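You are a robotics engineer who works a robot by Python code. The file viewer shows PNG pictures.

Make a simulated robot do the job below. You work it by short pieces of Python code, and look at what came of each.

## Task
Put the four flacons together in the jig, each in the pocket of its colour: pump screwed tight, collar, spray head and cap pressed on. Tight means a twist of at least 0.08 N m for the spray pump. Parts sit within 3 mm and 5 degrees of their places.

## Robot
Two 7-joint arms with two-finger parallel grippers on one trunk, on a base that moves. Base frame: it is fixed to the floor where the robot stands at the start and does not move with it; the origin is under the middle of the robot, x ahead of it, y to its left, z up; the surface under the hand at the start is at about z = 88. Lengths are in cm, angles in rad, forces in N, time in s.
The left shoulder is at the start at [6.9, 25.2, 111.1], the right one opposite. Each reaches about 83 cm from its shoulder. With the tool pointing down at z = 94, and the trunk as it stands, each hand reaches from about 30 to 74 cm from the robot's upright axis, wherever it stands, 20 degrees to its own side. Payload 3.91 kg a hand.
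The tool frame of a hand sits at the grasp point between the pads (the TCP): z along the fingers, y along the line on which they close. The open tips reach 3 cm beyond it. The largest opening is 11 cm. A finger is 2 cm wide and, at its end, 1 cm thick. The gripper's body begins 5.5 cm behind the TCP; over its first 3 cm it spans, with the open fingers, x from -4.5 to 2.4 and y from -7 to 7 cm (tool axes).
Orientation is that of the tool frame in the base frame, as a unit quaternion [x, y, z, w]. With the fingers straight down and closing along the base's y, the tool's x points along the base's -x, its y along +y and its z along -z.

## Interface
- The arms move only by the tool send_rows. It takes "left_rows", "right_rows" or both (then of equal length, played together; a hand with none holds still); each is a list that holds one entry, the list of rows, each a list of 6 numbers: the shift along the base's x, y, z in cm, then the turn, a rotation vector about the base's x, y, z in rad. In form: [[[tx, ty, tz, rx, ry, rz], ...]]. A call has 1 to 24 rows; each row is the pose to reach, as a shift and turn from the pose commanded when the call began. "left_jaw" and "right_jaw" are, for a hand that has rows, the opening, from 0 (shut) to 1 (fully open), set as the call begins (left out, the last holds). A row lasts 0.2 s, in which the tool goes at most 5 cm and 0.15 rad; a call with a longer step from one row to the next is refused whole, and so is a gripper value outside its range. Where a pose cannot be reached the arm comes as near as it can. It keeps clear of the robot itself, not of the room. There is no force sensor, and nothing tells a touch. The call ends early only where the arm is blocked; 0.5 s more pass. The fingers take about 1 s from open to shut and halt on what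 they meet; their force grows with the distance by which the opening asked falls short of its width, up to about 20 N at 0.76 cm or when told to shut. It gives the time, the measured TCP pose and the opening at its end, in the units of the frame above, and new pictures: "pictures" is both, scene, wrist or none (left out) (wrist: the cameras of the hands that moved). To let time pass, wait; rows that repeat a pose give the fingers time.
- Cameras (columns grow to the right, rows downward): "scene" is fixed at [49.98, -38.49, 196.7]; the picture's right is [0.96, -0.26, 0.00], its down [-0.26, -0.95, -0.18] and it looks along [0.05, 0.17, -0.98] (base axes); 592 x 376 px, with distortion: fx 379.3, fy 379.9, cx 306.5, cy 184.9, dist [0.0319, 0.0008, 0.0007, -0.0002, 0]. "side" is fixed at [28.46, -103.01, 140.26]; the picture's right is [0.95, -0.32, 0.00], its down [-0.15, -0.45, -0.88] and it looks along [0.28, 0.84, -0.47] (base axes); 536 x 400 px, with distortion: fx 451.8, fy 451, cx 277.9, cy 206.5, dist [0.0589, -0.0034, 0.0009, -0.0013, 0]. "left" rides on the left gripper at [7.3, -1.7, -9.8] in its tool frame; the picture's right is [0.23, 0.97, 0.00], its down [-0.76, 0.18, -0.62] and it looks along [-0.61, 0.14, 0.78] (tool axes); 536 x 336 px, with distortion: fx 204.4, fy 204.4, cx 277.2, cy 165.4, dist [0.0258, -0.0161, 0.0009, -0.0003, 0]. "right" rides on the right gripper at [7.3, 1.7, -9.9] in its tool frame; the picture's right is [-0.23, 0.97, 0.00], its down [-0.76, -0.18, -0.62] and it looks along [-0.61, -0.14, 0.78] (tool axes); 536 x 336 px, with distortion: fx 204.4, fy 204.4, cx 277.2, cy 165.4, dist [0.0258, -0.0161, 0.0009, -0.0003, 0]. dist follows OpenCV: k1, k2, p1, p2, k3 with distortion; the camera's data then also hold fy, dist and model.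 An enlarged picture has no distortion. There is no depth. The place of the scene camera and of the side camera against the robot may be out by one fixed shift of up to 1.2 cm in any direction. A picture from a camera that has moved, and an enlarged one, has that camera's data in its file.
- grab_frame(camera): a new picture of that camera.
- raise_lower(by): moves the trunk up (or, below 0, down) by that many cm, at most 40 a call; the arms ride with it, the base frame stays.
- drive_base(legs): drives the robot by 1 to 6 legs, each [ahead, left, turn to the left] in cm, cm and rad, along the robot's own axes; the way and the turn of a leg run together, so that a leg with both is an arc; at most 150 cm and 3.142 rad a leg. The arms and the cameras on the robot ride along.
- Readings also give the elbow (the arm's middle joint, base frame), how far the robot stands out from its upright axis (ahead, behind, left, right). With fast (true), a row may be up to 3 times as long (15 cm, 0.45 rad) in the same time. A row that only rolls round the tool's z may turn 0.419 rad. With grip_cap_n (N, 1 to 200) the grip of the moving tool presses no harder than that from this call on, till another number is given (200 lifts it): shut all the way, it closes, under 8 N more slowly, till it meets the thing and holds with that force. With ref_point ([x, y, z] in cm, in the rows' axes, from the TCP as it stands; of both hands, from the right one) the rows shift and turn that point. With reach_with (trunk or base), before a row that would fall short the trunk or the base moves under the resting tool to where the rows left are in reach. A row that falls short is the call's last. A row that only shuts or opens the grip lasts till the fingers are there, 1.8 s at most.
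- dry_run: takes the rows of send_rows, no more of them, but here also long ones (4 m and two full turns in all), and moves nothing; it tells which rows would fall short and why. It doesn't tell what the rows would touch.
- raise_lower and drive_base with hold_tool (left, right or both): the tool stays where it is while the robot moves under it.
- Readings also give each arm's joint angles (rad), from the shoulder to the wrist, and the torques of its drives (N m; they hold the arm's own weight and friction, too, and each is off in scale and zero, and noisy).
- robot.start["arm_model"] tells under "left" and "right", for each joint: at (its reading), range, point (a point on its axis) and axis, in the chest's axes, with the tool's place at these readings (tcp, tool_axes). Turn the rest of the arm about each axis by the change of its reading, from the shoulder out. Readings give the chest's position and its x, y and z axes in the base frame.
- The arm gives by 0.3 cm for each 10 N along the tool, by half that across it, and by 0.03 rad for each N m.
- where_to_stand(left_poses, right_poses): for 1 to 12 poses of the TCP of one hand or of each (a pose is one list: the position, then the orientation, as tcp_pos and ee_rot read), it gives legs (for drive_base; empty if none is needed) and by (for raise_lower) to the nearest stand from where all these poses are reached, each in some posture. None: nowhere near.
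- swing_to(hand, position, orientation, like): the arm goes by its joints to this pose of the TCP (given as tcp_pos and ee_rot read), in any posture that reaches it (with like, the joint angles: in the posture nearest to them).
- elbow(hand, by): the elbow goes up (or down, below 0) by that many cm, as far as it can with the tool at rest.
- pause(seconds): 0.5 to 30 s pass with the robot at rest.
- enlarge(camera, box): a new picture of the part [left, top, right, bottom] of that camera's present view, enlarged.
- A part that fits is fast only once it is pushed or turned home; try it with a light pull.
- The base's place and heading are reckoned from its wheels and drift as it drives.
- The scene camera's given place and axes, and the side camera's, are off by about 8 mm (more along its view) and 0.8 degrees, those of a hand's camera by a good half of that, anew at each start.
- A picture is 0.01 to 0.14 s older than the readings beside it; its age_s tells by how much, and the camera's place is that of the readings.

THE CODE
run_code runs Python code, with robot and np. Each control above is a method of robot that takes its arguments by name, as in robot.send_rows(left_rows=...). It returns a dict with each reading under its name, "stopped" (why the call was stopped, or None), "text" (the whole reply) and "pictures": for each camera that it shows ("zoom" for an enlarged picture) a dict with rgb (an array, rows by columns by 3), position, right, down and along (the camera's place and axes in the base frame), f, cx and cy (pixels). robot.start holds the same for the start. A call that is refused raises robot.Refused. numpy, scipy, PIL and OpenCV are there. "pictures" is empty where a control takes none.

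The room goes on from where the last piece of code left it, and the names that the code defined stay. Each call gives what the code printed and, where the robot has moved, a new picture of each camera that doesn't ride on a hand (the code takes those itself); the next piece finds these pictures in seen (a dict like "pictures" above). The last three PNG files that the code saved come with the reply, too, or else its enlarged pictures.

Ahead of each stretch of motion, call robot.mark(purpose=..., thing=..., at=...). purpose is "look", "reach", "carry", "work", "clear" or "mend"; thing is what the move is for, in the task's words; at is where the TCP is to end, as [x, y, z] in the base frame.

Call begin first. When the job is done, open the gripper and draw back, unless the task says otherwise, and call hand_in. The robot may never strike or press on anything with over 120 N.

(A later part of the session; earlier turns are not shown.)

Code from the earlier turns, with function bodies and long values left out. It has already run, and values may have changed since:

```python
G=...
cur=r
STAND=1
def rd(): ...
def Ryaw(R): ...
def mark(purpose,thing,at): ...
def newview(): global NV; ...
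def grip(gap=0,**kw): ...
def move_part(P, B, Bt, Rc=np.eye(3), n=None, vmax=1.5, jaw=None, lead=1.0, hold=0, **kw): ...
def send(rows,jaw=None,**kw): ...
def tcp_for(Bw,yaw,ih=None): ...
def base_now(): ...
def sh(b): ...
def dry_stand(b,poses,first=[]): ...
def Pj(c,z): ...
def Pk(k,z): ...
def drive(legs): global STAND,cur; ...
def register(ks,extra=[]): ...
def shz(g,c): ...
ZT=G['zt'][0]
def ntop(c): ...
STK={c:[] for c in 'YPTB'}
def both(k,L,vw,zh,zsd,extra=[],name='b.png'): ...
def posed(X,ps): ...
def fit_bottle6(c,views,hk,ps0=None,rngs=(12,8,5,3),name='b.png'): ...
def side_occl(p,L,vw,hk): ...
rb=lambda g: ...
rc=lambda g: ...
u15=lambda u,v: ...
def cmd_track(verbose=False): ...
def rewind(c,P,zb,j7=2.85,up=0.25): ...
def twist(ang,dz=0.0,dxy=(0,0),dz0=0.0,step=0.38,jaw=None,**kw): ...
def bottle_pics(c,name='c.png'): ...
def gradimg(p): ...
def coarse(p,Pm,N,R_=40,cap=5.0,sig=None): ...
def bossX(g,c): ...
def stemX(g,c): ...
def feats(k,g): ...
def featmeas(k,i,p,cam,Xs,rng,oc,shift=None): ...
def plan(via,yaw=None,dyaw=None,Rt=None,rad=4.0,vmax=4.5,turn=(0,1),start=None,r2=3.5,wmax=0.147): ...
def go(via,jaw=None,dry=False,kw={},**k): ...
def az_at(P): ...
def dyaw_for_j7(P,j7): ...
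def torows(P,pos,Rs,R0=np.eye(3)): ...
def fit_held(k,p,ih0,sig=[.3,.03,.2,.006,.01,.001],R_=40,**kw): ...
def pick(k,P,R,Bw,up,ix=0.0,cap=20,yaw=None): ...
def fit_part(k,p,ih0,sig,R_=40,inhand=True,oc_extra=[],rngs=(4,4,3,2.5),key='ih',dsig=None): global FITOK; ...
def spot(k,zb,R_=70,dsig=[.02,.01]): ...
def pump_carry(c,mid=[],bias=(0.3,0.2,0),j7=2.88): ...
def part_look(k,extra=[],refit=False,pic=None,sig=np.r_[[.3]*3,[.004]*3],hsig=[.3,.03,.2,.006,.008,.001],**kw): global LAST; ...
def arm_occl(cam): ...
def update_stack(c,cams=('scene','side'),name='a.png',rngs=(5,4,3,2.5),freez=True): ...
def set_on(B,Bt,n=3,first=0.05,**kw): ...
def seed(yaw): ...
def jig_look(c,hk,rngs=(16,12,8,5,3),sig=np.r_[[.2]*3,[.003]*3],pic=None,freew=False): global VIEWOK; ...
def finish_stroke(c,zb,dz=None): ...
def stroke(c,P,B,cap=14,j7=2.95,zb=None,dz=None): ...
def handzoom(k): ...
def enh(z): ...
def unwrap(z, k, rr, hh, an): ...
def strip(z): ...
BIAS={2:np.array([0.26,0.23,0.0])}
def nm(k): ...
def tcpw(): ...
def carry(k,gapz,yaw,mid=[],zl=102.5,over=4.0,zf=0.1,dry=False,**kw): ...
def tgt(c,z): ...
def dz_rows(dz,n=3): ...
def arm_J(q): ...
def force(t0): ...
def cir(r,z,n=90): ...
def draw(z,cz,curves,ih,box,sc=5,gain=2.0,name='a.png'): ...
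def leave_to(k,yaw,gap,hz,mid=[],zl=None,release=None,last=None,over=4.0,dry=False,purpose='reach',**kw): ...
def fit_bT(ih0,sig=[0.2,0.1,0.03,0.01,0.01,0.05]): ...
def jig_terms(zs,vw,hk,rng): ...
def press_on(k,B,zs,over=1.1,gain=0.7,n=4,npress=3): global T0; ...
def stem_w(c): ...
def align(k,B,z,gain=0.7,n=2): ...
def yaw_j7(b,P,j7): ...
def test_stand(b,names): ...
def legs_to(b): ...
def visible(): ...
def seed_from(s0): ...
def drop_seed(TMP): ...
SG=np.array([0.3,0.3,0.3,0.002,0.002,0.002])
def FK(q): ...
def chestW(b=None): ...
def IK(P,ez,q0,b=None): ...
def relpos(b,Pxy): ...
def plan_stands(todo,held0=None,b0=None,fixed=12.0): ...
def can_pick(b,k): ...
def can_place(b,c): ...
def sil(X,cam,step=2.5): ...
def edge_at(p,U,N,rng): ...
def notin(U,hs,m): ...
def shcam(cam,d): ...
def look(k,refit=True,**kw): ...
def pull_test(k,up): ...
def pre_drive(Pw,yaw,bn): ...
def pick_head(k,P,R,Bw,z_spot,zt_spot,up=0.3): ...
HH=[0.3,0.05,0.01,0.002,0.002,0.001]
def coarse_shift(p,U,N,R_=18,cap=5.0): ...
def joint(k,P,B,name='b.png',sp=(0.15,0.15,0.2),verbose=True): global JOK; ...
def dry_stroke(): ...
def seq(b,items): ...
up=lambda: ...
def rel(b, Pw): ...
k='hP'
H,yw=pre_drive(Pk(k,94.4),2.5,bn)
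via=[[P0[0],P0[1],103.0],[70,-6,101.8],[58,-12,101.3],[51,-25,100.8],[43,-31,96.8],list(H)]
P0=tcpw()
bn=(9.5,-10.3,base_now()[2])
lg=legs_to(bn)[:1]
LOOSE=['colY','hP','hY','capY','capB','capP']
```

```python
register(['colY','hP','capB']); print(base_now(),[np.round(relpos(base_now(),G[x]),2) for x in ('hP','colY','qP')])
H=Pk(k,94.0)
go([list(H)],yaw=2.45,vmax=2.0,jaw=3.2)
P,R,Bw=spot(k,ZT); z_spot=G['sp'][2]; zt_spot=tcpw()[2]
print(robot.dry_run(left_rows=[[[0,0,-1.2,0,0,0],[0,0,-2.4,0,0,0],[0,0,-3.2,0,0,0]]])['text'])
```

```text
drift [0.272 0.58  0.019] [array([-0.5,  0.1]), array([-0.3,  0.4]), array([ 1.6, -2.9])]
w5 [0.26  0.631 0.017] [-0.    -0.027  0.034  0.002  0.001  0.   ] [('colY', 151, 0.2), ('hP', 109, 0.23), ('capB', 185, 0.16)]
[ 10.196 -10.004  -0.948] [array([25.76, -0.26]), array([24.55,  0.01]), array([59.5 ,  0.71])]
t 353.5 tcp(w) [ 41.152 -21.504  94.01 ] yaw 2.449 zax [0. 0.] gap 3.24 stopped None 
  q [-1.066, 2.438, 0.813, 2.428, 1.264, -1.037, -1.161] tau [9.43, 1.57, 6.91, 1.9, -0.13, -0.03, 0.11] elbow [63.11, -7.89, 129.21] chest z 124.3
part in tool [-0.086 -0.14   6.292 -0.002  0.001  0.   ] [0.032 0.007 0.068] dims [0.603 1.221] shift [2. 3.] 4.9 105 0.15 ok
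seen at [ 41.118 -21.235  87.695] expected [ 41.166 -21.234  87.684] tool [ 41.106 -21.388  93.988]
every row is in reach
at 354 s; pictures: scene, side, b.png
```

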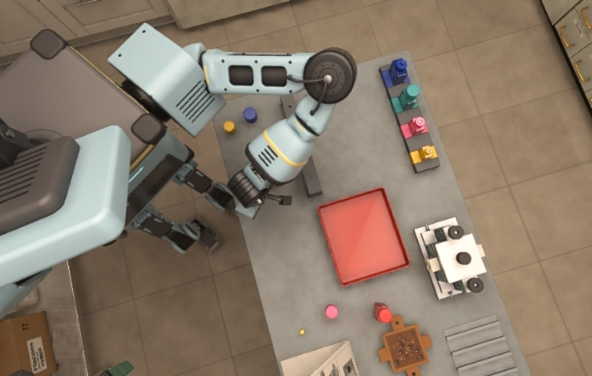

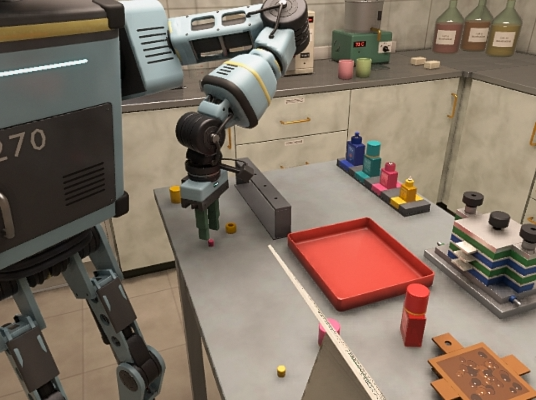

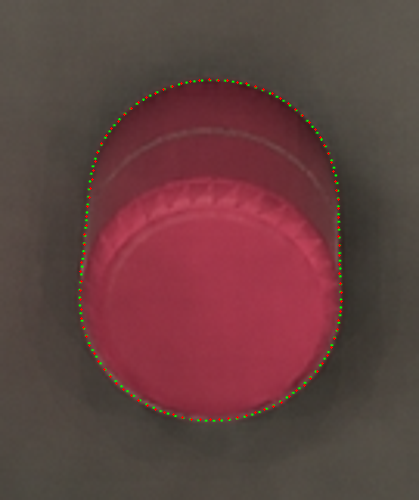

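```python
assert FITOK
pick_head(k,P,R,Bw,z_spot,zt_spot,up=0.42)
BIAS[5]=np.array([0.12,0.15,-0.05])
P0=tcpw(); q=G['qP']; yw=4.12
Pt=tcp_for(np.array([q[0],q[1],shz(G,'P')+2.56+0.65]),yw)-BIAS[5]
via=[[P0[0],P0[1],95.5],[P0[0]+6,P0[1]-1,100.5],[60,-20,104],[Pt[0],Pt[1],Pt[2]+4.0],list(Pt)]
go(via,yaw=yw,dry=True,turn=(0.1,0.88))
mark('carry',nm(k),[Pt[0],Pt[1],Pt[2]-1.25])
go(via,yaw=yw,turn=(0.1,0.88))
TMP=seed_from(4)
P,B,Ro=look(k,hsig=HH,sig=SG)
if VIEWOK: drop_seed(TMP)
```

```text
t 354.5 tcp(w) [ 41.295 -21.132  91.13 ] yaw 2.449 zax [0. 0.] gap 3.24 stopped None 
  q [-1.143, 2.452, 0.789, 2.395, 1.169, -1.021, -1.133] tau [8.93, 0.16, 6.3, 2.52, -0.17, 0.01, 0.09] elbow [63.21, -8.39, 127.14] chest z 124.26
t 355.2 tcp(w) [ 41.295 -21.132  91.13 ] yaw 2.449 zax [0. 0.] gap 1.11 stopped None 
  q [-1.143, 2.452, 0.789, 2.395, 1.169, -1.021, -1.133] tau [9.57, 0.88, 6.26, 2.26, -0.04, -0.03, 0.03] elbow [63.21, -8.39, 127.14] chest z 124.26
part in tool [ 0.028  0.026  3.462  0.    -0.    -0.   ] [0.02  0.007 0.041] dims [0.603 1.221] shift [ 1. -3.] 4.8 44 0.07 ok
z in hand by spot 3.412 by fit 3.462
18 rows: every row is in reach
t 359.2 tcp(w) [ 89.502 -11.357 100.57 ] yaw -2.166 zax [ 0.001 -0.002] gap 1.11 stopped None 
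  q [-0.986, 2.058, 0.735, 0.969, 2.019, -1.253, -1.477] tau [11.09, 4.71, 7.49, -0.65, -0.08, -0.04, 0.05] elbow [64.78, 4.7, 127.89] chest z 124.25
v145 [ 0.25  -0.29  -0.159 -0.006 -0.01  -0.009] seed [ 0.223 -0.269 -0.296] inliers 172 167 ok [('jlP', 34, 0.09), ('jrP', 65, 0.09), ('jlY', 11, 0.32), ('jrY', 61, 0.28), ('qY', 8, 0.14), ('qP', 34, 0.4)]
part in tool [ 0.055  0.013  3.434  0.    -0.001 -0.   ] [0.006 0.006 0.01 ] dims [0.603 1.221] shift [-1.  0.] 4.3 34 0.44 ok
tool [ 89.553 -11.156 100.506] yaw -2.1647 | part bottom [ 89.55  -11.133  97.073] axis [0.014 0.006] yaw -2.1647 | target - part [ 0.238 -0.194]
bottom above shoulder 3.035
joint: coarse [ 3. -3.] shift [-0.083 -0.045 -0.034] +- [0.003 0.003 0.007] side [ 0.006 -0.014] [('h', 80, 0.44), ('h', 37, 0.24), ('p', 28, 0.25), ('s', 130, 0.08), ('s', 35, 0.13)] ok
   target - part [ 0.321 -0.149] bottom above shoulder 3.001
view/fit ok (np.True_, np.True_)
at 359 s; pictures: scene, side, c.png, b.png
```

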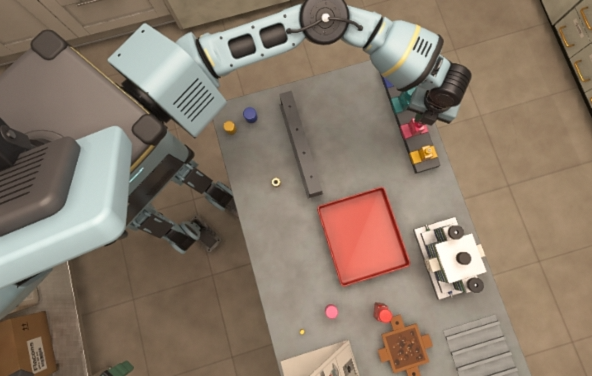

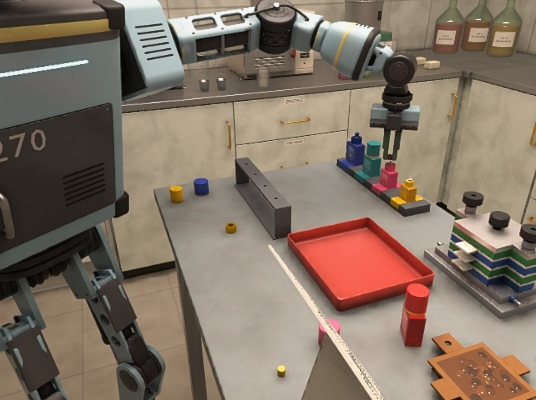

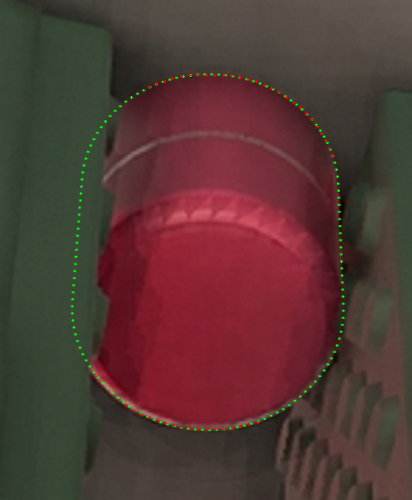

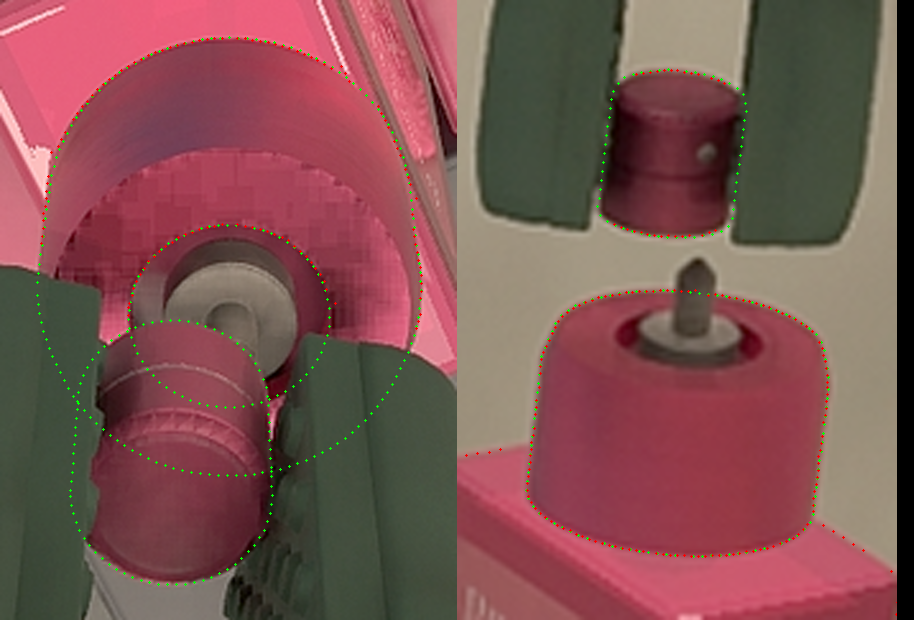

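```python
align(k,B,2.9,gain=0.75)
P,B,Ro=look(k,hsig=HH,sig=SG)
```

```text
t 359.7 tcp(w) [ 89.63  -11.795 100.41 ] yaw -2.166 zax [ 0.001 -0.002] gap 1.11 stopped None 
  q [-1.004, 2.073, 0.742, 0.942, 2.033, -1.255, -1.487] tau [10.76, 4.29, 6.77, -0.9, -0.15, 0.08, 0.15] elbow [64.93, 4.37, 127.7] chest z 124.24
v146 [ 0.178 -0.429 -0.165 -0.007 -0.009 -0.009] seed [ 0.243 -0.281 -0.154] inliers 185 184 ok [('jlP', 40, 0.08), ('jrP', 64, 0.13), ('jlY', 19, 0.32), ('jrY', 60, 0.36), ('qP', 43, 0.61)]
part in tool [ 0.05   0.014  3.441 -0.    -0.003 -0.   ] [0.006 0.006 0.01 ] dims [0.603 1.221] shift [-1.  0.] 4.2 33 0.49 ok
tool [ 89.782 -11.494 100.406] yaw -2.1654 | part bottom [ 89.777 -11.478  96.965] axis [0.014 0.007] yaw -2.1654 | target - part [0.011 0.15 ]
bottom above shoulder 2.927
joint: coarse [ 3. -3.] shift [-0.074 -0.04  -0.022] +- [0.003 0.004 0.007] side [0.007 0.001] [('h', 83, 0.44), ('h', 37, 0.3), ('p', 30, 0.29), ('s', 134, 0.07), ('s', 37, 0.15)] ok
   target - part [0.085 0.191] bottom above shoulder 2.905
view/fit ok (np.True_, np.True_)
at 360 s; pictures: scene, side, b.png
```

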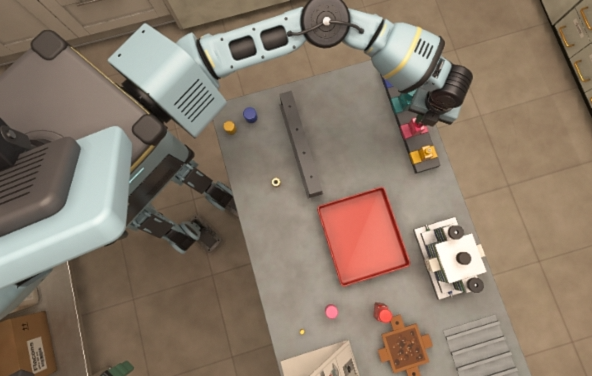

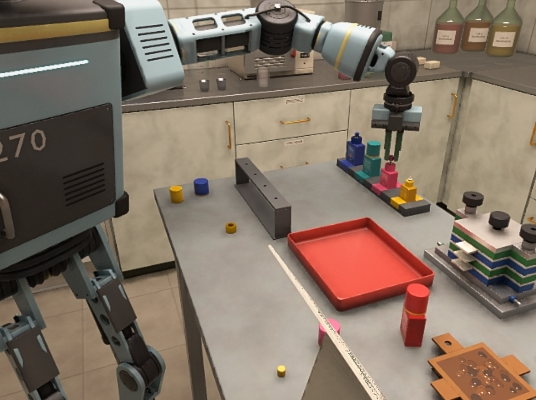

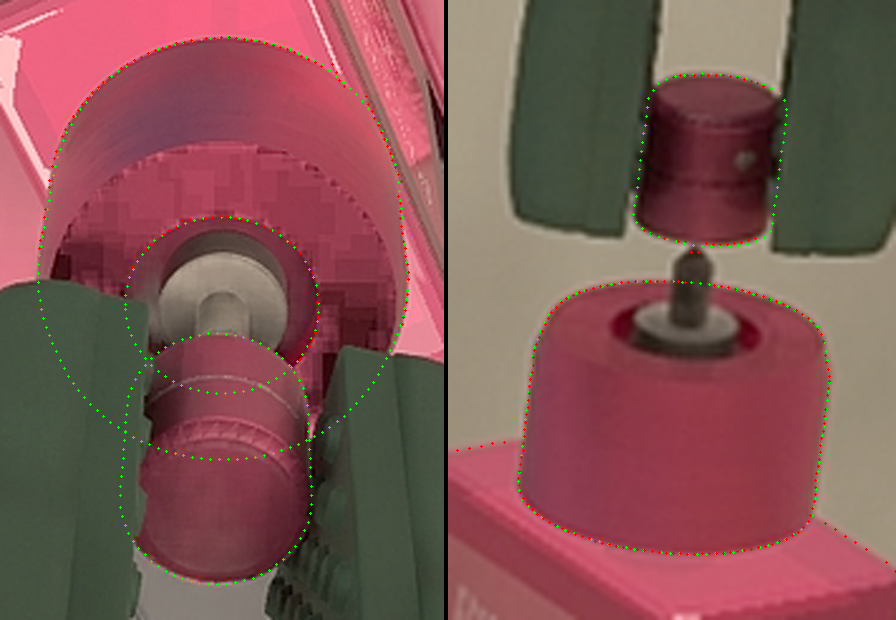

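```python
send([[0.07,0.06,-0.04,0,0,0],[0.07,0.06,-0.08,0,0,0]])
P,B,Ro=look(k,hsig=HH,sig=SG)
```

```text
t 360.2 tcp(w) [ 89.805 -11.542 100.33 ] yaw -2.166 zax [ 0.    -0.004] gap 1.11 stopped None 
  q [-1.007, 2.073, 0.742, 0.935, 2.035, -1.257, -1.494] tau [10.36, 4.77, 7.04, -1.08, -0.06, -0.1, 0.1] elbow [64.93, 4.37, 127.7] chest z 124.24
v147 [ 0.25  -0.31  -0.192 -0.007 -0.01  -0.009] seed [ 0.211 -0.354 -0.159] inliers 188 184 ok [('jlP', 40, 0.19), ('jrP', 64, 0.13), ('jlY', 21, 0.32), ('jrY', 59, 0.39), ('qP', 40, 0.76)]
part in tool [ 0.046  0.017  3.45  -0.    -0.004 -0.   ] [0.006 0.006 0.01 ] dims [0.603 1.221] shift [-1.  0.] 4.4 34 0.47 ok
tool [ 89.917 -11.353 100.418] yaw -2.1641 | part bottom [ 89.907 -11.343  96.968] axis [0.017 0.009] yaw -2.1641 | target - part [-0.119  0.015]
bottom above shoulder 2.931
joint: coarse [ 4. -3.] shift [-0.087 -0.038 -0.017] +- [0.003 0.004 0.007] side [0.007 0.001] [('h', 74, 0.51), ('h', 34, 0.16), ('p', 27, 0.14), ('s', 130, 0.08), ('s', 33, 0.15)] ok
   target - part [-0.032  0.053] bottom above shoulder 2.914
view/fit ok (np.True_, np.True_)
at 360 s; pictures: scene, side, b.png
```

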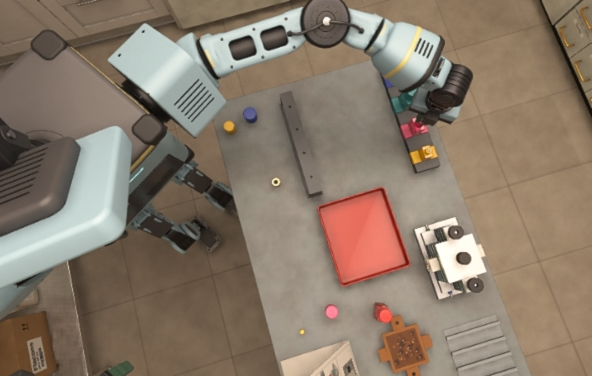

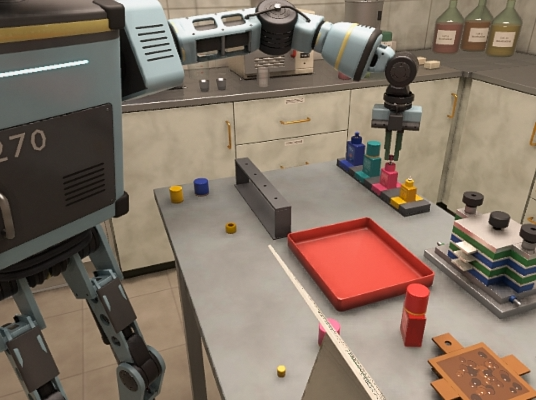

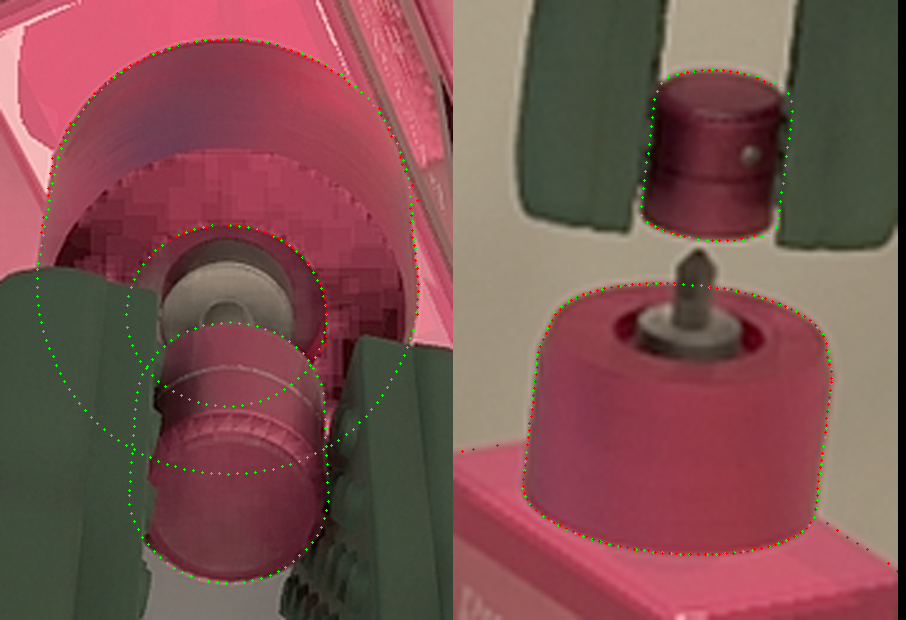

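```python
press_on(k,B,1.96,over=0.8,gain=0.35,n=3,npress=3)
P,B,Ro=look(k,hsig=[0.3,0.05,0.1,0.002,0.002,0.001],sig=SG)
```

```text
t 362.1 tcp(w) [ 89.845 -11.541  99.43 ] yaw -2.164 zax [ 0.003 -0.005] gap 1.11 stopped None 
  q [-1.026, 2.107, 0.663, 0.909, 2.117, -1.203, -1.522] tau [6.05, 3.78, 3.38, -0.33, 0.1, 0.19, -0.02] elbow [65.03, 3.41, 127.73] chest z 124.39
force est [-3.3 -1.5 10.3] by j1,j3 8.6 14.1
v148 [ 0.074 -0.3   -0.222 -0.007 -0.007 -0.007] seed [ 0.224 -0.339 -0.17 ] inliers 187 182 ok [('jlP', 40, 0.17), ('jrP', 64, 0.11), ('jlY', 23, 0.14), ('jrY', 59, 0.22), ('qP', 22, 0.39)]
part in tool [-0.036  0.044  3.551  0.    -0.004 -0.   ] [0.018 0.006 0.032] dims [0.603 1.221] shift [0. 2.] 4.4 38 0.09 ok
tool [ 89.871 -11.328  99.374] yaw -2.1637 | part bottom [ 89.86  -11.415  95.823] axis [0.01  0.013] yaw -2.1638 | target - part [-0.072  0.087]
bottom above shoulder 1.786
joint: coarse [ 5. -2.] shift [-0.092 -0.016 -0.024] +- [0.003 0.004 0.007] side [0.053 0.027] [('h', 74, 0.48), ('h', 22, 0.39), ('p', 21, 0.13), ('s', 88, 0.09), ('s', 34, 0.08)] ok
   target - part [0.02  0.103] bottom above shoulder 1.762
view/fit ok (np.True_, np.True_)
at 362 s; pictures: scene, side, b.png
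```

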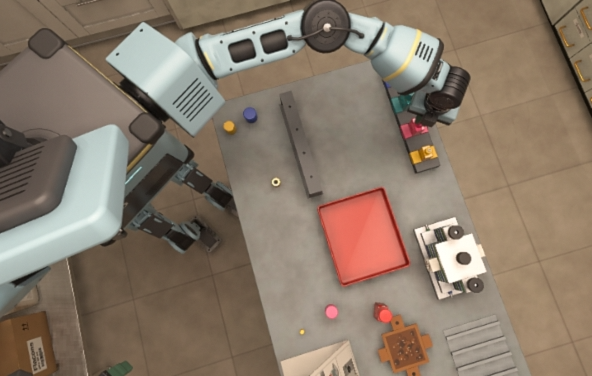

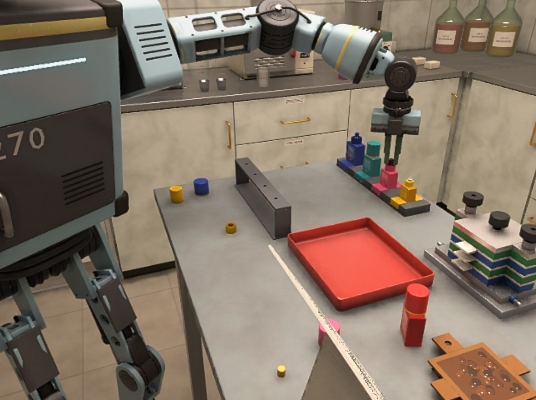

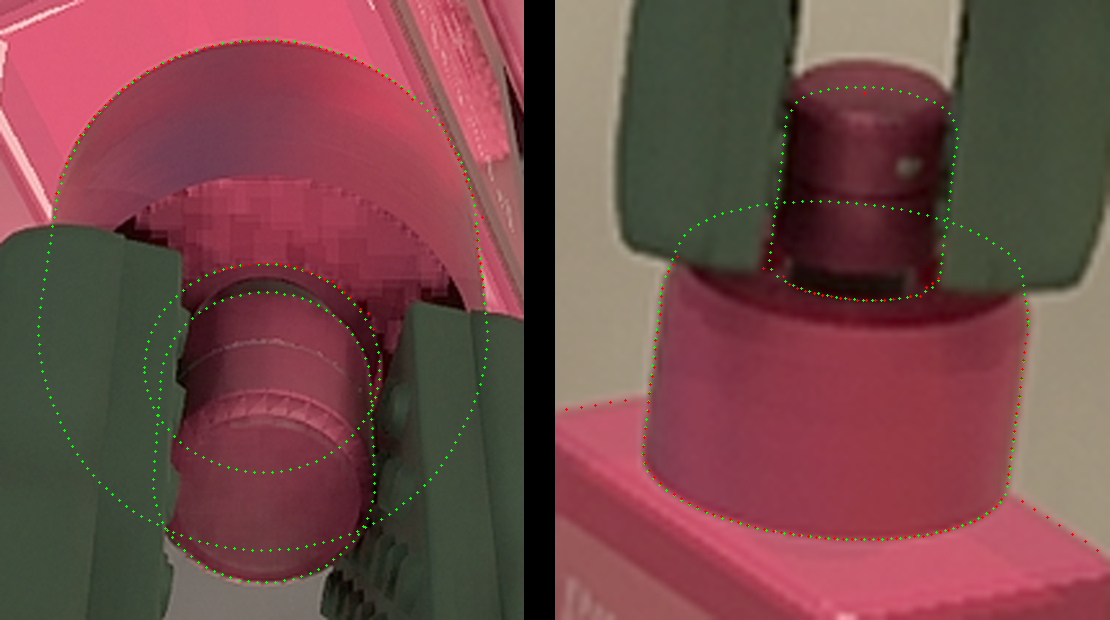

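```python
import inspect
print(tcpw(), STK, STAND, BIAS)
```

```text
[ 89.845 -11.541  99.43 ] {'Y': [('pY', 0.1631997081745707)], 'P': [('pP', 0.12879337463090781), ('colP', 0.1513014272374017)], 'T': [('pT', 0.15724864744835226), ('colT', 0.1251136871142436), ('hT', 1.958159213471078), ('capT', 0.2335269865513629)], 'B': [('pB', 0.11478188252953626), ('colB', 0.1407338880194919), ('hB', 1.9327239079243528)]} 5 {2: array([ 0.33,  0.22, -0.08]), 3: array([ 0.36,  0.2 , -0.1 ]), 4: array([ 0.25,  0.12, -0.05]), 5: array([ 0.12,  0.15, -0.05])}
at 362 s; pictures: none, as the robot has not moved
```

```python
mark('work',nm('hP'),list(tcpw()+[0,0,0.6]))
rise=pull_test('hP',1.05)
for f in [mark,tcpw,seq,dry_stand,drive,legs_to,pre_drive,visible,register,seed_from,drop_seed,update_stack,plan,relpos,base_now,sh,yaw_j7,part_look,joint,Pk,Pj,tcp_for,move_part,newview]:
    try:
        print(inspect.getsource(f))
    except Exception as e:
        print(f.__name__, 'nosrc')
```

```text
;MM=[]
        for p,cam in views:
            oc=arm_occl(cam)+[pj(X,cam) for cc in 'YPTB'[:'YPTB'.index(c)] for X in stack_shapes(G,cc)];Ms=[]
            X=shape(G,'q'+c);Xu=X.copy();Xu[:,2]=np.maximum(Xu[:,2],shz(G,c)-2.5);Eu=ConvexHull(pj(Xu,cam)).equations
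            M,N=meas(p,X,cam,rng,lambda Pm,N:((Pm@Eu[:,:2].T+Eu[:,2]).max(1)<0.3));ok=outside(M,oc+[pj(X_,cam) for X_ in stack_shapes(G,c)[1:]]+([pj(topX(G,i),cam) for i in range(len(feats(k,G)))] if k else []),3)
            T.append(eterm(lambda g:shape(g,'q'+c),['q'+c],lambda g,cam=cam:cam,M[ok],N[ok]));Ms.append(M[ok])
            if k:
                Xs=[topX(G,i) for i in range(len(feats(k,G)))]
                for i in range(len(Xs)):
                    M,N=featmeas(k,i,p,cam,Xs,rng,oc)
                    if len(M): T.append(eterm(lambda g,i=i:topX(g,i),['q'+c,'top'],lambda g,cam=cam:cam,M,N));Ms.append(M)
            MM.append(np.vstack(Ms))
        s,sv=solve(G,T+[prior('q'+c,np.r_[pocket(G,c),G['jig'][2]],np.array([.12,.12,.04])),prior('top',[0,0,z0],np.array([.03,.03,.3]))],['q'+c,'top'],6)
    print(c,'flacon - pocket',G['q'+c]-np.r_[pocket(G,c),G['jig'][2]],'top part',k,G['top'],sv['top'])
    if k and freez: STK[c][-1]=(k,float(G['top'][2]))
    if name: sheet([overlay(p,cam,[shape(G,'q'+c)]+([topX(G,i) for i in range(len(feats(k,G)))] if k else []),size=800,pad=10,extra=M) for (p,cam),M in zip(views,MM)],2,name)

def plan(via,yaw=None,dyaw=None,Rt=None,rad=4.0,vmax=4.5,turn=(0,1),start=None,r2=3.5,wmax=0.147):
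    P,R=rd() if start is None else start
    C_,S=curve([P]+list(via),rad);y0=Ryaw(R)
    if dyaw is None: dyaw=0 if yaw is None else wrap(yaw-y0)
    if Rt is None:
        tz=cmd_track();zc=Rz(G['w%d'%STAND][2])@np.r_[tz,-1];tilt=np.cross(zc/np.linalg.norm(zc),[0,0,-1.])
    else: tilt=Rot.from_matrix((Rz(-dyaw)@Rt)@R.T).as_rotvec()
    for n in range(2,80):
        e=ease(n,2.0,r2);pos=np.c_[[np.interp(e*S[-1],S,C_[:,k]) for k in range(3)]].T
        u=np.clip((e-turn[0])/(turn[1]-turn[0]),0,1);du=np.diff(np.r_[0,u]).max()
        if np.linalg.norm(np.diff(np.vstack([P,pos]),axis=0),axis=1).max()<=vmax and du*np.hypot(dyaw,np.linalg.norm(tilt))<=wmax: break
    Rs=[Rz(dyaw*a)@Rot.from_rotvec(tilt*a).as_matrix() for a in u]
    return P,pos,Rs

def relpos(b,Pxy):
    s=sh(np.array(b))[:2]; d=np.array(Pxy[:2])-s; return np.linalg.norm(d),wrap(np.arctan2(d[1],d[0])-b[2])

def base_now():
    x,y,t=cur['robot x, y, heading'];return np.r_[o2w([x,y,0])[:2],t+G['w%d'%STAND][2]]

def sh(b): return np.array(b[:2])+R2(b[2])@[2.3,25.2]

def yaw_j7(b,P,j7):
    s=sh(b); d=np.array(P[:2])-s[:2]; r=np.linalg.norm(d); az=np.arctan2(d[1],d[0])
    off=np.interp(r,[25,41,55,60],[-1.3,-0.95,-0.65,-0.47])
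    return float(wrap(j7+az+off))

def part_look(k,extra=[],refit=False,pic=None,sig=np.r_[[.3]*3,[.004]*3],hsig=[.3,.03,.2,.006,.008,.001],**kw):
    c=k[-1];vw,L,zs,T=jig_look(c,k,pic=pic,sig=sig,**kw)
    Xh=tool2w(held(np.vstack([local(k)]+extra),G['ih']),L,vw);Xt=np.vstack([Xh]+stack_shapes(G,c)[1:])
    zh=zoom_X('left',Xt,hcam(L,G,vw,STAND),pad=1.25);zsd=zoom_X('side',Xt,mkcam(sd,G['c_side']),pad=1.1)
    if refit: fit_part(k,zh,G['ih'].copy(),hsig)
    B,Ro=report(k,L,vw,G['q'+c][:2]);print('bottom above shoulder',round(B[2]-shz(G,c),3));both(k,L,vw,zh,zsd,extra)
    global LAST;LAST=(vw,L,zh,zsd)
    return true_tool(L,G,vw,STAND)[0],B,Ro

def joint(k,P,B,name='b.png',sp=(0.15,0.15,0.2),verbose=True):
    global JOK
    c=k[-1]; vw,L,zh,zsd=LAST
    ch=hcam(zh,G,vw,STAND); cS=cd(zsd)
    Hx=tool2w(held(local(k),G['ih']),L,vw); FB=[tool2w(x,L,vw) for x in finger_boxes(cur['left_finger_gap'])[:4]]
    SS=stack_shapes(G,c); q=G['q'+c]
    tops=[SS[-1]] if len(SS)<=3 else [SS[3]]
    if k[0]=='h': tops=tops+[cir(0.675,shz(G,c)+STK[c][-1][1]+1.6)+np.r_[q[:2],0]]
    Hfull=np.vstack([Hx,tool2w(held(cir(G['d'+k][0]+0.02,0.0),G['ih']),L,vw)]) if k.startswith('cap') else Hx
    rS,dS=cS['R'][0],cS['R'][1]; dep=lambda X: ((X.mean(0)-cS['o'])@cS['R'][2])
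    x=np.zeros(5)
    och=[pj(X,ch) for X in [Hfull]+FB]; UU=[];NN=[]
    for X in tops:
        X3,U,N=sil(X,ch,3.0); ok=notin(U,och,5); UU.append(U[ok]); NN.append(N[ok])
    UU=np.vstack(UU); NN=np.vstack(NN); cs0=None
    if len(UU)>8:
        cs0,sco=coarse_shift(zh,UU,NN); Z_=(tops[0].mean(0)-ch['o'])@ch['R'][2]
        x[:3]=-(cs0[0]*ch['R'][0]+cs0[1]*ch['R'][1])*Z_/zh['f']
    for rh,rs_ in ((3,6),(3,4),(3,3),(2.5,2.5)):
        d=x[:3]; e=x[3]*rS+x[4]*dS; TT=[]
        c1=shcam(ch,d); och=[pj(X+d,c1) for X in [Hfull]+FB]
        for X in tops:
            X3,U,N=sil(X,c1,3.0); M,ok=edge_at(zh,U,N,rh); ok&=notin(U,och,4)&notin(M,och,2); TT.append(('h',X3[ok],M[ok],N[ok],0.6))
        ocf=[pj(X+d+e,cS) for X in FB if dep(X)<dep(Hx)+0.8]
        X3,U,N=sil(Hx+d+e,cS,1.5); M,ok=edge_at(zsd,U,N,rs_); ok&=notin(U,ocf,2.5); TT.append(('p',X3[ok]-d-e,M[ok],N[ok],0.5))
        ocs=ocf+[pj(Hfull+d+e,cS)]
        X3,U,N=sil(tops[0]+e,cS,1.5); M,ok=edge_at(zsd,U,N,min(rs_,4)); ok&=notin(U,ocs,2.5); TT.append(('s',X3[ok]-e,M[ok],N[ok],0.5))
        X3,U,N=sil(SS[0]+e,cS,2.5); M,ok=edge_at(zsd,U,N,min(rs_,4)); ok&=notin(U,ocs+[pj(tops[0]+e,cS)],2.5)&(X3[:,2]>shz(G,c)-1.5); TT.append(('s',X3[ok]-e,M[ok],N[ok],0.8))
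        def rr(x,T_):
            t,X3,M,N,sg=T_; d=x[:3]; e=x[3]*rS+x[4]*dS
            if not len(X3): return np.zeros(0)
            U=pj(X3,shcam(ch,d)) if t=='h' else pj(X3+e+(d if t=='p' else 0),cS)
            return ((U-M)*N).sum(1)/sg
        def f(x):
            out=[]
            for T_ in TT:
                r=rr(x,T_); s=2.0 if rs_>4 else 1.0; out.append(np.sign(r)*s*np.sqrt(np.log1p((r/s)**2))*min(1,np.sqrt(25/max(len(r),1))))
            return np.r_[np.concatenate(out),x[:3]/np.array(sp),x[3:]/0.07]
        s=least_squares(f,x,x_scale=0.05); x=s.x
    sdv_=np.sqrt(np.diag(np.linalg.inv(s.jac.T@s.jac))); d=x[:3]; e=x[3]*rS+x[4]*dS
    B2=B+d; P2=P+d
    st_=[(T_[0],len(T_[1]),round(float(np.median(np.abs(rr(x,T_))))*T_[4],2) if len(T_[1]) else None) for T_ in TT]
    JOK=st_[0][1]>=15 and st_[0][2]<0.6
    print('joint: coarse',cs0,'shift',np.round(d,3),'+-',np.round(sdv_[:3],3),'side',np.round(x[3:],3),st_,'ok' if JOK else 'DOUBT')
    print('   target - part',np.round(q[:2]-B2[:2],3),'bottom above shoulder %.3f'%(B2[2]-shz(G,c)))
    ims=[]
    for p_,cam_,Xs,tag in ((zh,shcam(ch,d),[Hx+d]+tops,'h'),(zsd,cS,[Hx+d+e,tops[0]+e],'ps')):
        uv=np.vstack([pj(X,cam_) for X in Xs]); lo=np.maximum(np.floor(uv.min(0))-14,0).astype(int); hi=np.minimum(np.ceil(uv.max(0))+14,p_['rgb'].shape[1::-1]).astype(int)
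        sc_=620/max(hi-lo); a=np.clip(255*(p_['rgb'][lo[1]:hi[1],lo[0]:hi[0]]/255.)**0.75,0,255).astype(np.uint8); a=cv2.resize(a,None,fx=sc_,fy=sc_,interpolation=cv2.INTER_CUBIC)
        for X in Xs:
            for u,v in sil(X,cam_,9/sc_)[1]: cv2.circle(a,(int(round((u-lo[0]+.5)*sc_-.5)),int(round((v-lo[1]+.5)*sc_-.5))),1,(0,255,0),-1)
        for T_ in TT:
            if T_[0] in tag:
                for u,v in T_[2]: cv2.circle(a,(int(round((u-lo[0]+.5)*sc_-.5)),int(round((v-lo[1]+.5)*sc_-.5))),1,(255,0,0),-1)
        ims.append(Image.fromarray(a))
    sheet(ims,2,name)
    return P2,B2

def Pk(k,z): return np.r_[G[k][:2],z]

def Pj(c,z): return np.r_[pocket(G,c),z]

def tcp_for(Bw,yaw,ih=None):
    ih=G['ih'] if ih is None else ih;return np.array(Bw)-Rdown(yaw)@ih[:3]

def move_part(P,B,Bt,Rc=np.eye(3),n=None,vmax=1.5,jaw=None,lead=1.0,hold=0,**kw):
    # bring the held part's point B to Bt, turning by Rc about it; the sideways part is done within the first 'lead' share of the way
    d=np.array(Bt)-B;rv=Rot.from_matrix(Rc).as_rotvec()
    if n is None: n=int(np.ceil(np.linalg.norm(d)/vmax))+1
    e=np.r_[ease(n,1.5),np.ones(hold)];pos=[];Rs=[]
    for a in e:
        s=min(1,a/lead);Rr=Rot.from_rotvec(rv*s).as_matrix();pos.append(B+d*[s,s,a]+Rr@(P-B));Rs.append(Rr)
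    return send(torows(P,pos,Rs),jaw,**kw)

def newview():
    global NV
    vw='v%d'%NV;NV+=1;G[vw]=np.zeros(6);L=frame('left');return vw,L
at 363 s; pictures: scene, side, c.png
```

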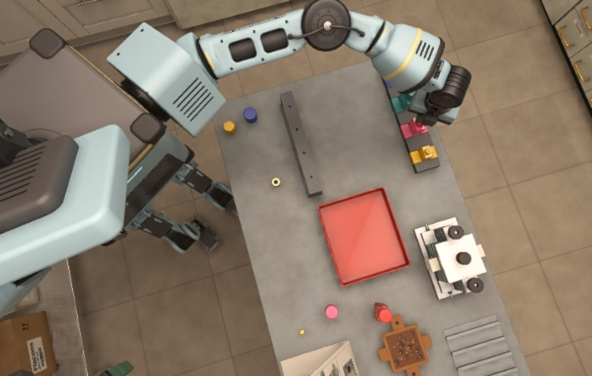

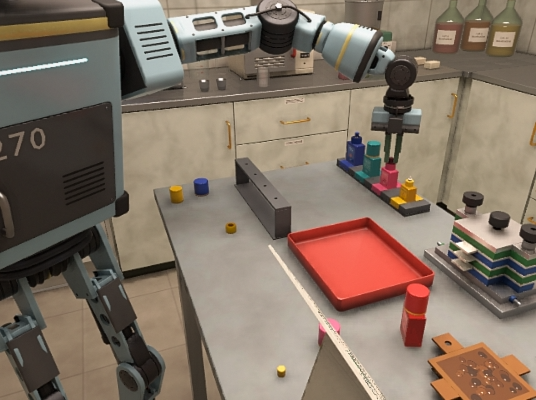

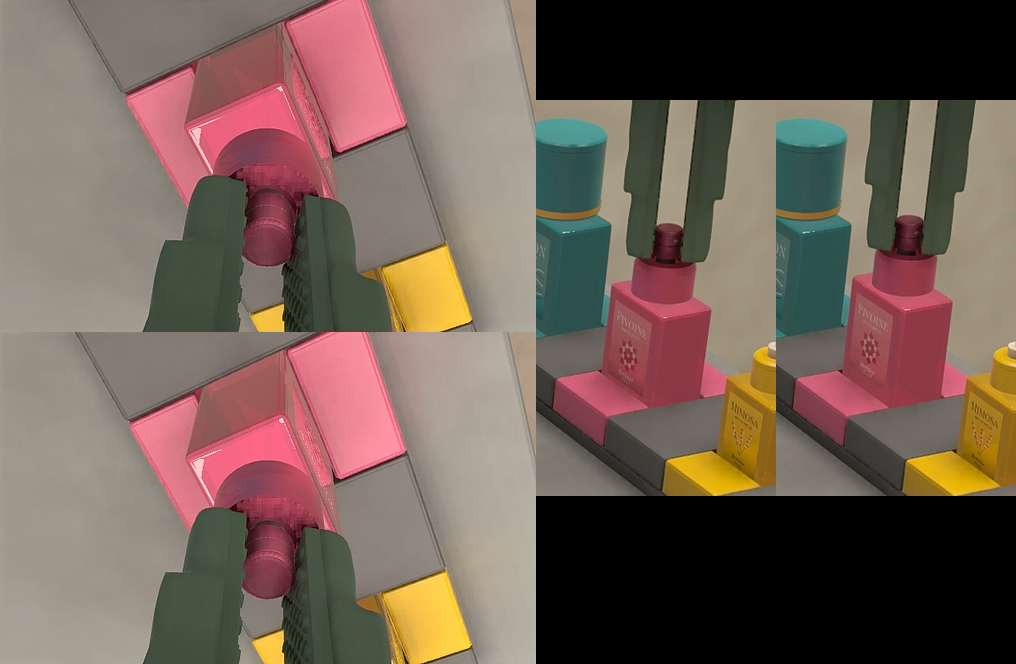

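```python
print(rise)
send(dz_rows(-0.42,2)); print(force(T0), tcpw())
STK['P'].append(('hP',1.96))
print(cur['left_joint angles'] if 'left_joint angles' in cur else cur.keys())
```

```text
0.44999999999998863
t 363.7 tcp(w) [ 89.815 -11.502  99.48 ] yaw -2.166 zax [ 0.002 -0.004] gap 1.1 stopped None 
  q [-1.018, 2.103, 0.661, 0.916, 2.112, -1.206, -1.518] tau [9.98, 5.1, 6.27, -0.8, 0.16, 0.12, 0.06] elbow [64.87, 3.38, 127.65] chest z 124.42
force est [-1.4  0.1  1.6] by j1,j3 0.8 3.0
[-1.387  0.127  1.648] [ 89.815 -11.502  99.48 ]
[-1.018, 2.103, 0.661, 0.916, 2.112, -1.206, -1.518]
at 364 s; pictures: scene, side
```

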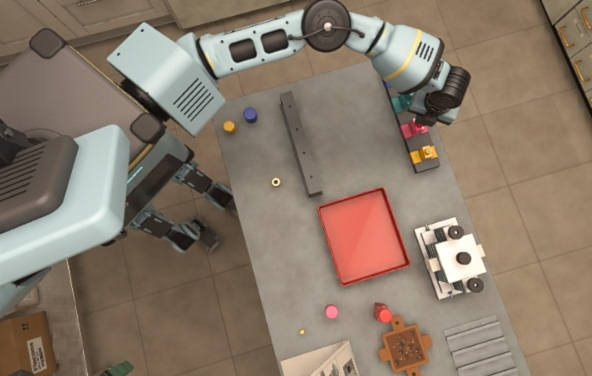

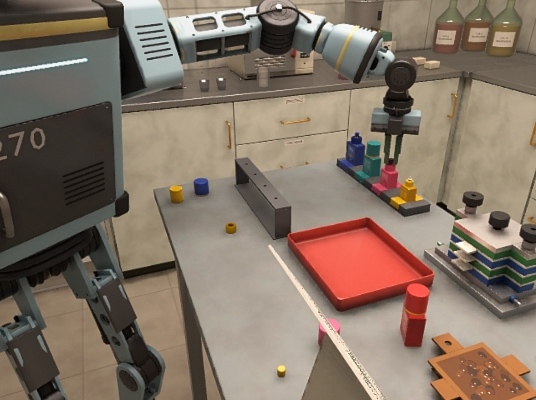

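```python
b=base_now(); print(b, sh(b), relpos(b,G['colY']), LOOSE)
for yw in (4.12,3.6,3.2):
    leave_to('colY',yw,4.3,94.8,mid=[[58,-14.5,103.5]],zl=104,dry=True)
for bE in [(10.7,-29.5,-1.25),(10.9,-29.5,-1.2),(10.9,-31,-1.2)]:
    print(bE, sh(bE), [ (k,np.round(relpos(bE,G[k]),2)) for k in ['qY','qP','hY','capP','capY','capB','qB']])
print(robot.start['arm_model']['left'])
```

```text
[10.206 -9.983 -0.948] [32.01   2.858] (np.float64(24.557436784945978), np.float64(0.01155225305295815)) ['colY', 'hP', 'hY', 'capY', 'capB', 'capP']
15 rows: every row is in reach
15 rows: every row is in reach
15 rows: every row is in reach
(10.7, -29.5, -1.25) [ 35.34  -23.737] [('qY', array([55.05,  1.33])), ('qP', array([55.84,  1.47])), ('hY', array([36.01, -0.08])), ('capP', array([36.19,  0.19])), ('capY', array([25.91,  2.75])), ('capB', array([29.42,  2.53])), ('qB', array([61.18,  1.75]))]
(10.9, -29.5, -1.2) [ 35.221 -22.512] [('qY', array([55.09,  1.25])), ('qP', array([55.7,  1.4])), ('hY', array([37.23, -0.13])), ('capP', array([37.32,  0.13])), ('capY', array([24.7 ,  2.69])), ('capB', array([28.29,  2.46])), ('qB', array([60.71,  1.68]))]
(10.9, -31, -1.2) [ 35.221 -24.012] [('qY', array([55.19,  1.28])), ('qP', array([56.02,  1.43])), ('hY', array([35.77, -0.12])), ('capP', array([36.01,  0.15])), ('capY', array([26.19,  2.7 ])), ('capB', array([29.72,  2.48])), ('qB', array([61.42,  1.7 ]))]
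{'at': [2.31919, 0.50126, -1.1212, 2.0656, 2.0567, -1.94185, 1.70693], 'range': [[-1.15192, 2.96706], [-0.40143, 2.56563], [-2.56563, 2.56563], [0.03491, 2.51327], [-2.86234, 2.86234], [-2.00713, 2.00713], [-3.00197, 3.00197]], 'point': [[2.0, 18.2, 0.0], [2.0, 25.2, 0.0], [8.42, 30.0, 5.96], [23.45, 38.82, 21.7], [22.37, 29.89, 26.66], [16.39, 10.6, 32.01], [19.05, 10.6, 27.2]], 'axis': [[0.0, -1.0, 0.0], [-0.6804, 0.0, 0.7328], [-0.6427, -0.4805, -0.5967], [0.7658, -0.3811, -0.5179], [0.2863, 0.9233, -0.2561], [-0.8668, 0.1357, -0.4798], [-0.4843, 0.0001, 0.8749]], 'slides': [False, False, False, False, False, False, False], 'tcp': [25.59, 10.6, 15.39], 'tool_axes': [[-0.8749, 0.0, -0.4843], [0.0, 1.0, -0.0001], [0.4843, -0.0001, -0.8749]]}
at 364 s; pictures: scene, side
```

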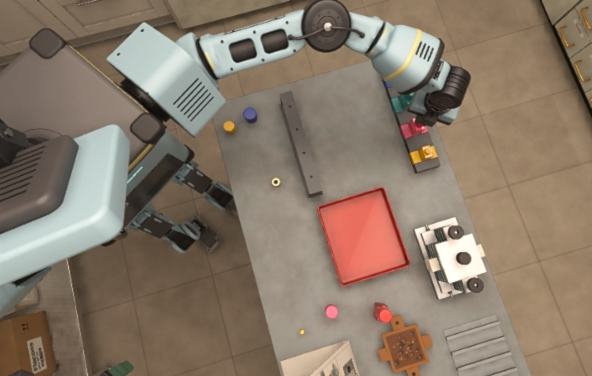

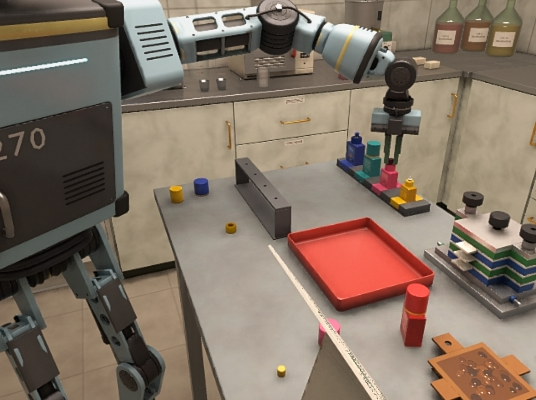

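```python
if 'hP' in LOOSE: LOOSE.remove('hP')
k='colY'
leave_to(k,3.6,4.3,94.8,mid=[[58,-14.5,103.5]],zl=104,release=3.0,last='hP')
P,R,Bw=spot(k,ZT)
print(FITOK, relpos(base_now(),Bw))
```

```text
t 364.3 tcp(w) [ 89.744 -11.443  99.17 ] yaw -2.157 zax [ 0.002 -0.004] gap 3.0 stopped None 
  q [-1.014, 2.1, 0.658, 0.929, 2.108, -1.203, -1.504] tau [10.88, 4.53, 6.49, -1.37, -0.06, -0.13, 0.05] elbow [64.95, 3.57, 127.8] chest z 124.42
t 367.7 tcp(w) [ 46.652 -16.887  94.96 ] yaw -2.685 zax [-0.002 -0.   ] gap 4.34 stopped None 
  q [-0.857, 2.222, 0.576, 2.48, 1.274, -0.983, -0.237] tau [8.24, 2.39, 5.94, 1.88, -0.08, -0.07, 0.06] elbow [64.31, 0.47, 131.82] chest z 124.18
part in tool [0.039 0.143 7.21  0.001 0.003 0.   ] [0.02  0.006 0.043] dims [1.206 1.581] shift [5. 8.] 5.0 342 0.2 ok
seen at [ 46.55  -17.045  87.762] expected [ 46.574 -16.915  87.684] tool [ 46.46  -16.934  94.973]
True (np.float64(24.654443415070027), np.float64(0.007997091321488625))
at 368 s; pictures: scene, side, b.png
```

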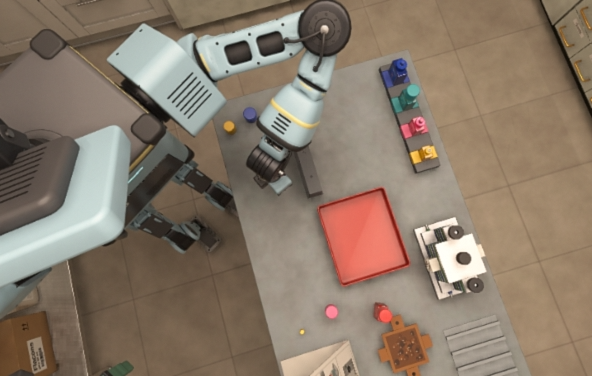

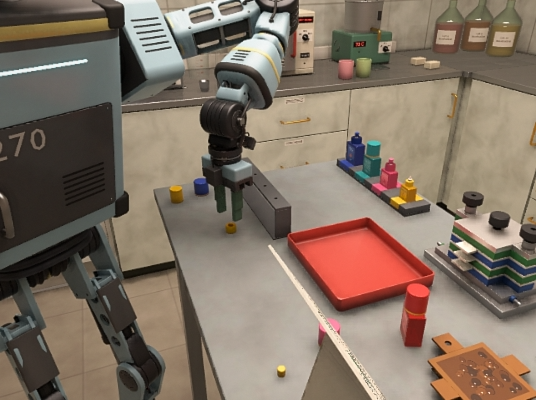

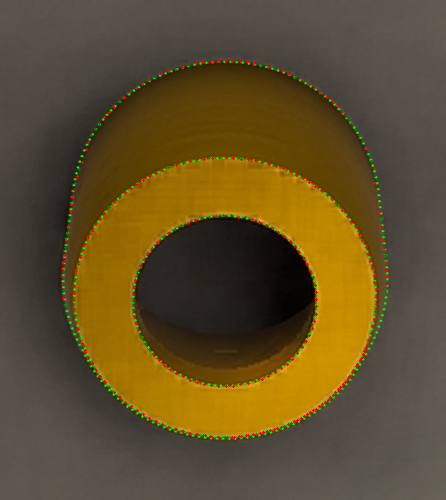

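```python
zh=pick(k,P,R,Bw,0.5,ix=0,cap=20)
print(G['ih'],cur['left_finger_gap'],FITOK)
bE=(10.7,-29.5,-1.25)
for bE in [(10.7,-29.5,-1.25),(10.5,-30,-1.3),(10.5,-31,-1.3),(10.5,-32,-1.25)]:
    print(bE, sh(bE), [ (kk,np.round(relpos(bE,G[kk]),2)) for kk in ['qY','qP','hY','capP','qB']])
    print(dry_stand(np.array(bE),[(Pj('Y',104),3.5),(Pj('Y',96),3.5),(Pj('Y',104),3.5),(Pk('hY',100),4.71),(Pk('hY',91),4.71),(Pk('hY',102),4.71),(Pj('Y',103),4.1),(Pj('Y',97),4.1),(Pj('Y',103),4.1),(Pk('capP',102),4.71),(Pk('capP',91.8),4.71),(Pk('capP',102),4.71),(Pj('P',105),3.5),(Pj('P',97),3.5)]))
```

```text
t 368.8 tcp(w) [ 46.768 -17.235  91.31 ] yaw -2.685 zax [-0.002 -0.   ] gap 4.34 stopped None 
  q [-0.981, 2.271, 0.565, 2.417, 1.154, -0.929, -0.173] tau [8.4, 2.53, 6.26, 2.2, -0.01, -0.02, 0.0] elbow [64.62, -1.73, 129.71] chest z 124.18
t 369.6 tcp(w) [ 46.789 -17.265  91.31 ] yaw -2.685 zax [-0.002 -0.   ] gap 2.35 stopped None 
  q [-0.981, 2.271, 0.567, 2.416, 1.154, -0.929, -0.175] tau [8.79, 1.93, 6.28, 2.08, -0.03, -0.06, 0.09] elbow [64.62, -1.73, 129.71] chest z 124.18
part in tool [ 0.124  0.013  3.441 -0.003  0.008  0.   ] [0.009 0.005 0.015] dims [1.206 1.581] shift [ 1. -4.] 4.1 284 0.23 ok
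[ 0.124  0.013  3.441 -0.003  0.008  0.   ] 2.35 True
(10.7, -29.5, -1.25) [ 35.34  -23.737] [('qY', array([55.05,  1.33])), ('qP', array([55.84,  1.47])), ('hY', array([36.01, -0.08])), ('capP', array([36.19,  0.19])), ('qB', array([61.18,  1.75]))]
every row is in reach
(10.5, -30, -1.3) [ 35.397 -25.475] [('qY', array([55.15,  1.41])), ('qP', array([56.2 ,  1.55])), ('hY', array([34.31, -0.01])), ('capP', array([34.65,  0.27])), ('qB', array([61.99,  1.83]))]
every row is in reach
(10.5, -31, -1.3) [ 35.397 -26.475] [('qY', array([55.26,  1.43])), ('qP', array([56.46,  1.57])), ('hY', array([33.34, -0.01])), ('capP', array([33.8 ,  0.28])), ('qB', array([62.5 ,  1.84]))]
every row is in reach
(10.5, -32, -1.25) [ 35.14  -26.237] [('qY', array([55.49,  1.37])), ('qP', array([56.65,  1.52])), ('hY', array([33.64, -0.05])), ('capP', array([34.14,  0.23])), ('qB', array([62.59,  1.78]))]
every row is in reach
at 370 s; pictures: scene, side, c.png
```

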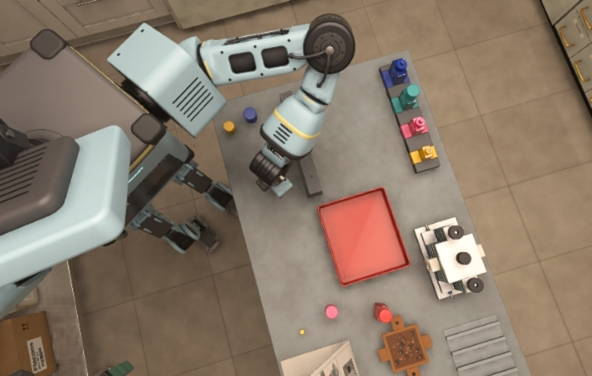

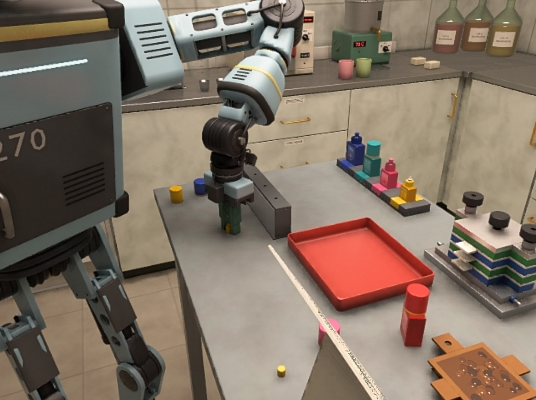

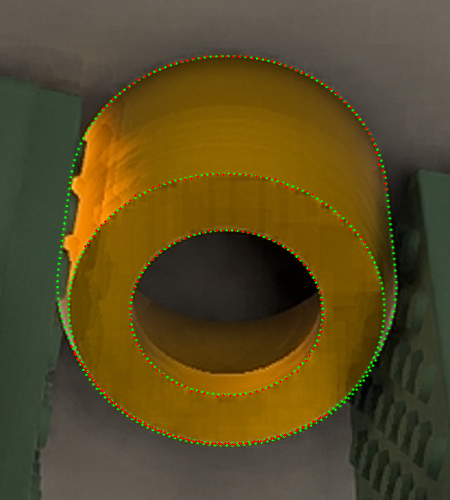

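```python
bE=np.array((10.4,-29.8,-1.28))
P0=tcpw()
mark('carry',nm(k),list(Pj('Y',96.8)))
via=[[P0[0]+0.5,P0[1],101.5],[57,-10,103.5]]
go(via,yaw=3.75,dry=True)
print(pre_drive([56,-44,103],3.3,bE), legs_to(bE))
go(via,yaw=3.75)
print(cur['left_finger_gap'], {kk:cur[kk] for kk in cur if 'stand' in kk or 'reach' in kk})
```

```text
8 rows: every row is in reach
(array([ 57.943,  -8.522, 103.   ]), np.float64(3.6324806459731542)) [[16.203869014640347, -11.409328193437888, 0.0], [0.0, 0.0, -0.3324806459731544]]
t 371.5 tcp(w) [ 56.999  -9.765 103.52 ] yaw -2.540 zax [-0.001 -0.003] gap 2.35 stopped None 
  q [-0.304, 1.47, 0.518, 2.424, 1.506, -1.627, -0.791] tau [4.16, 9.14, 8.44, 1.72, -0.17, 0.0, 0.01] elbow [59.83, 20.5, 120.88] chest z 124.34
2.35 {'stands out': [40.5, 28.0, 65.6, 54.2]}
at 372 s; pictures: scene, side
```

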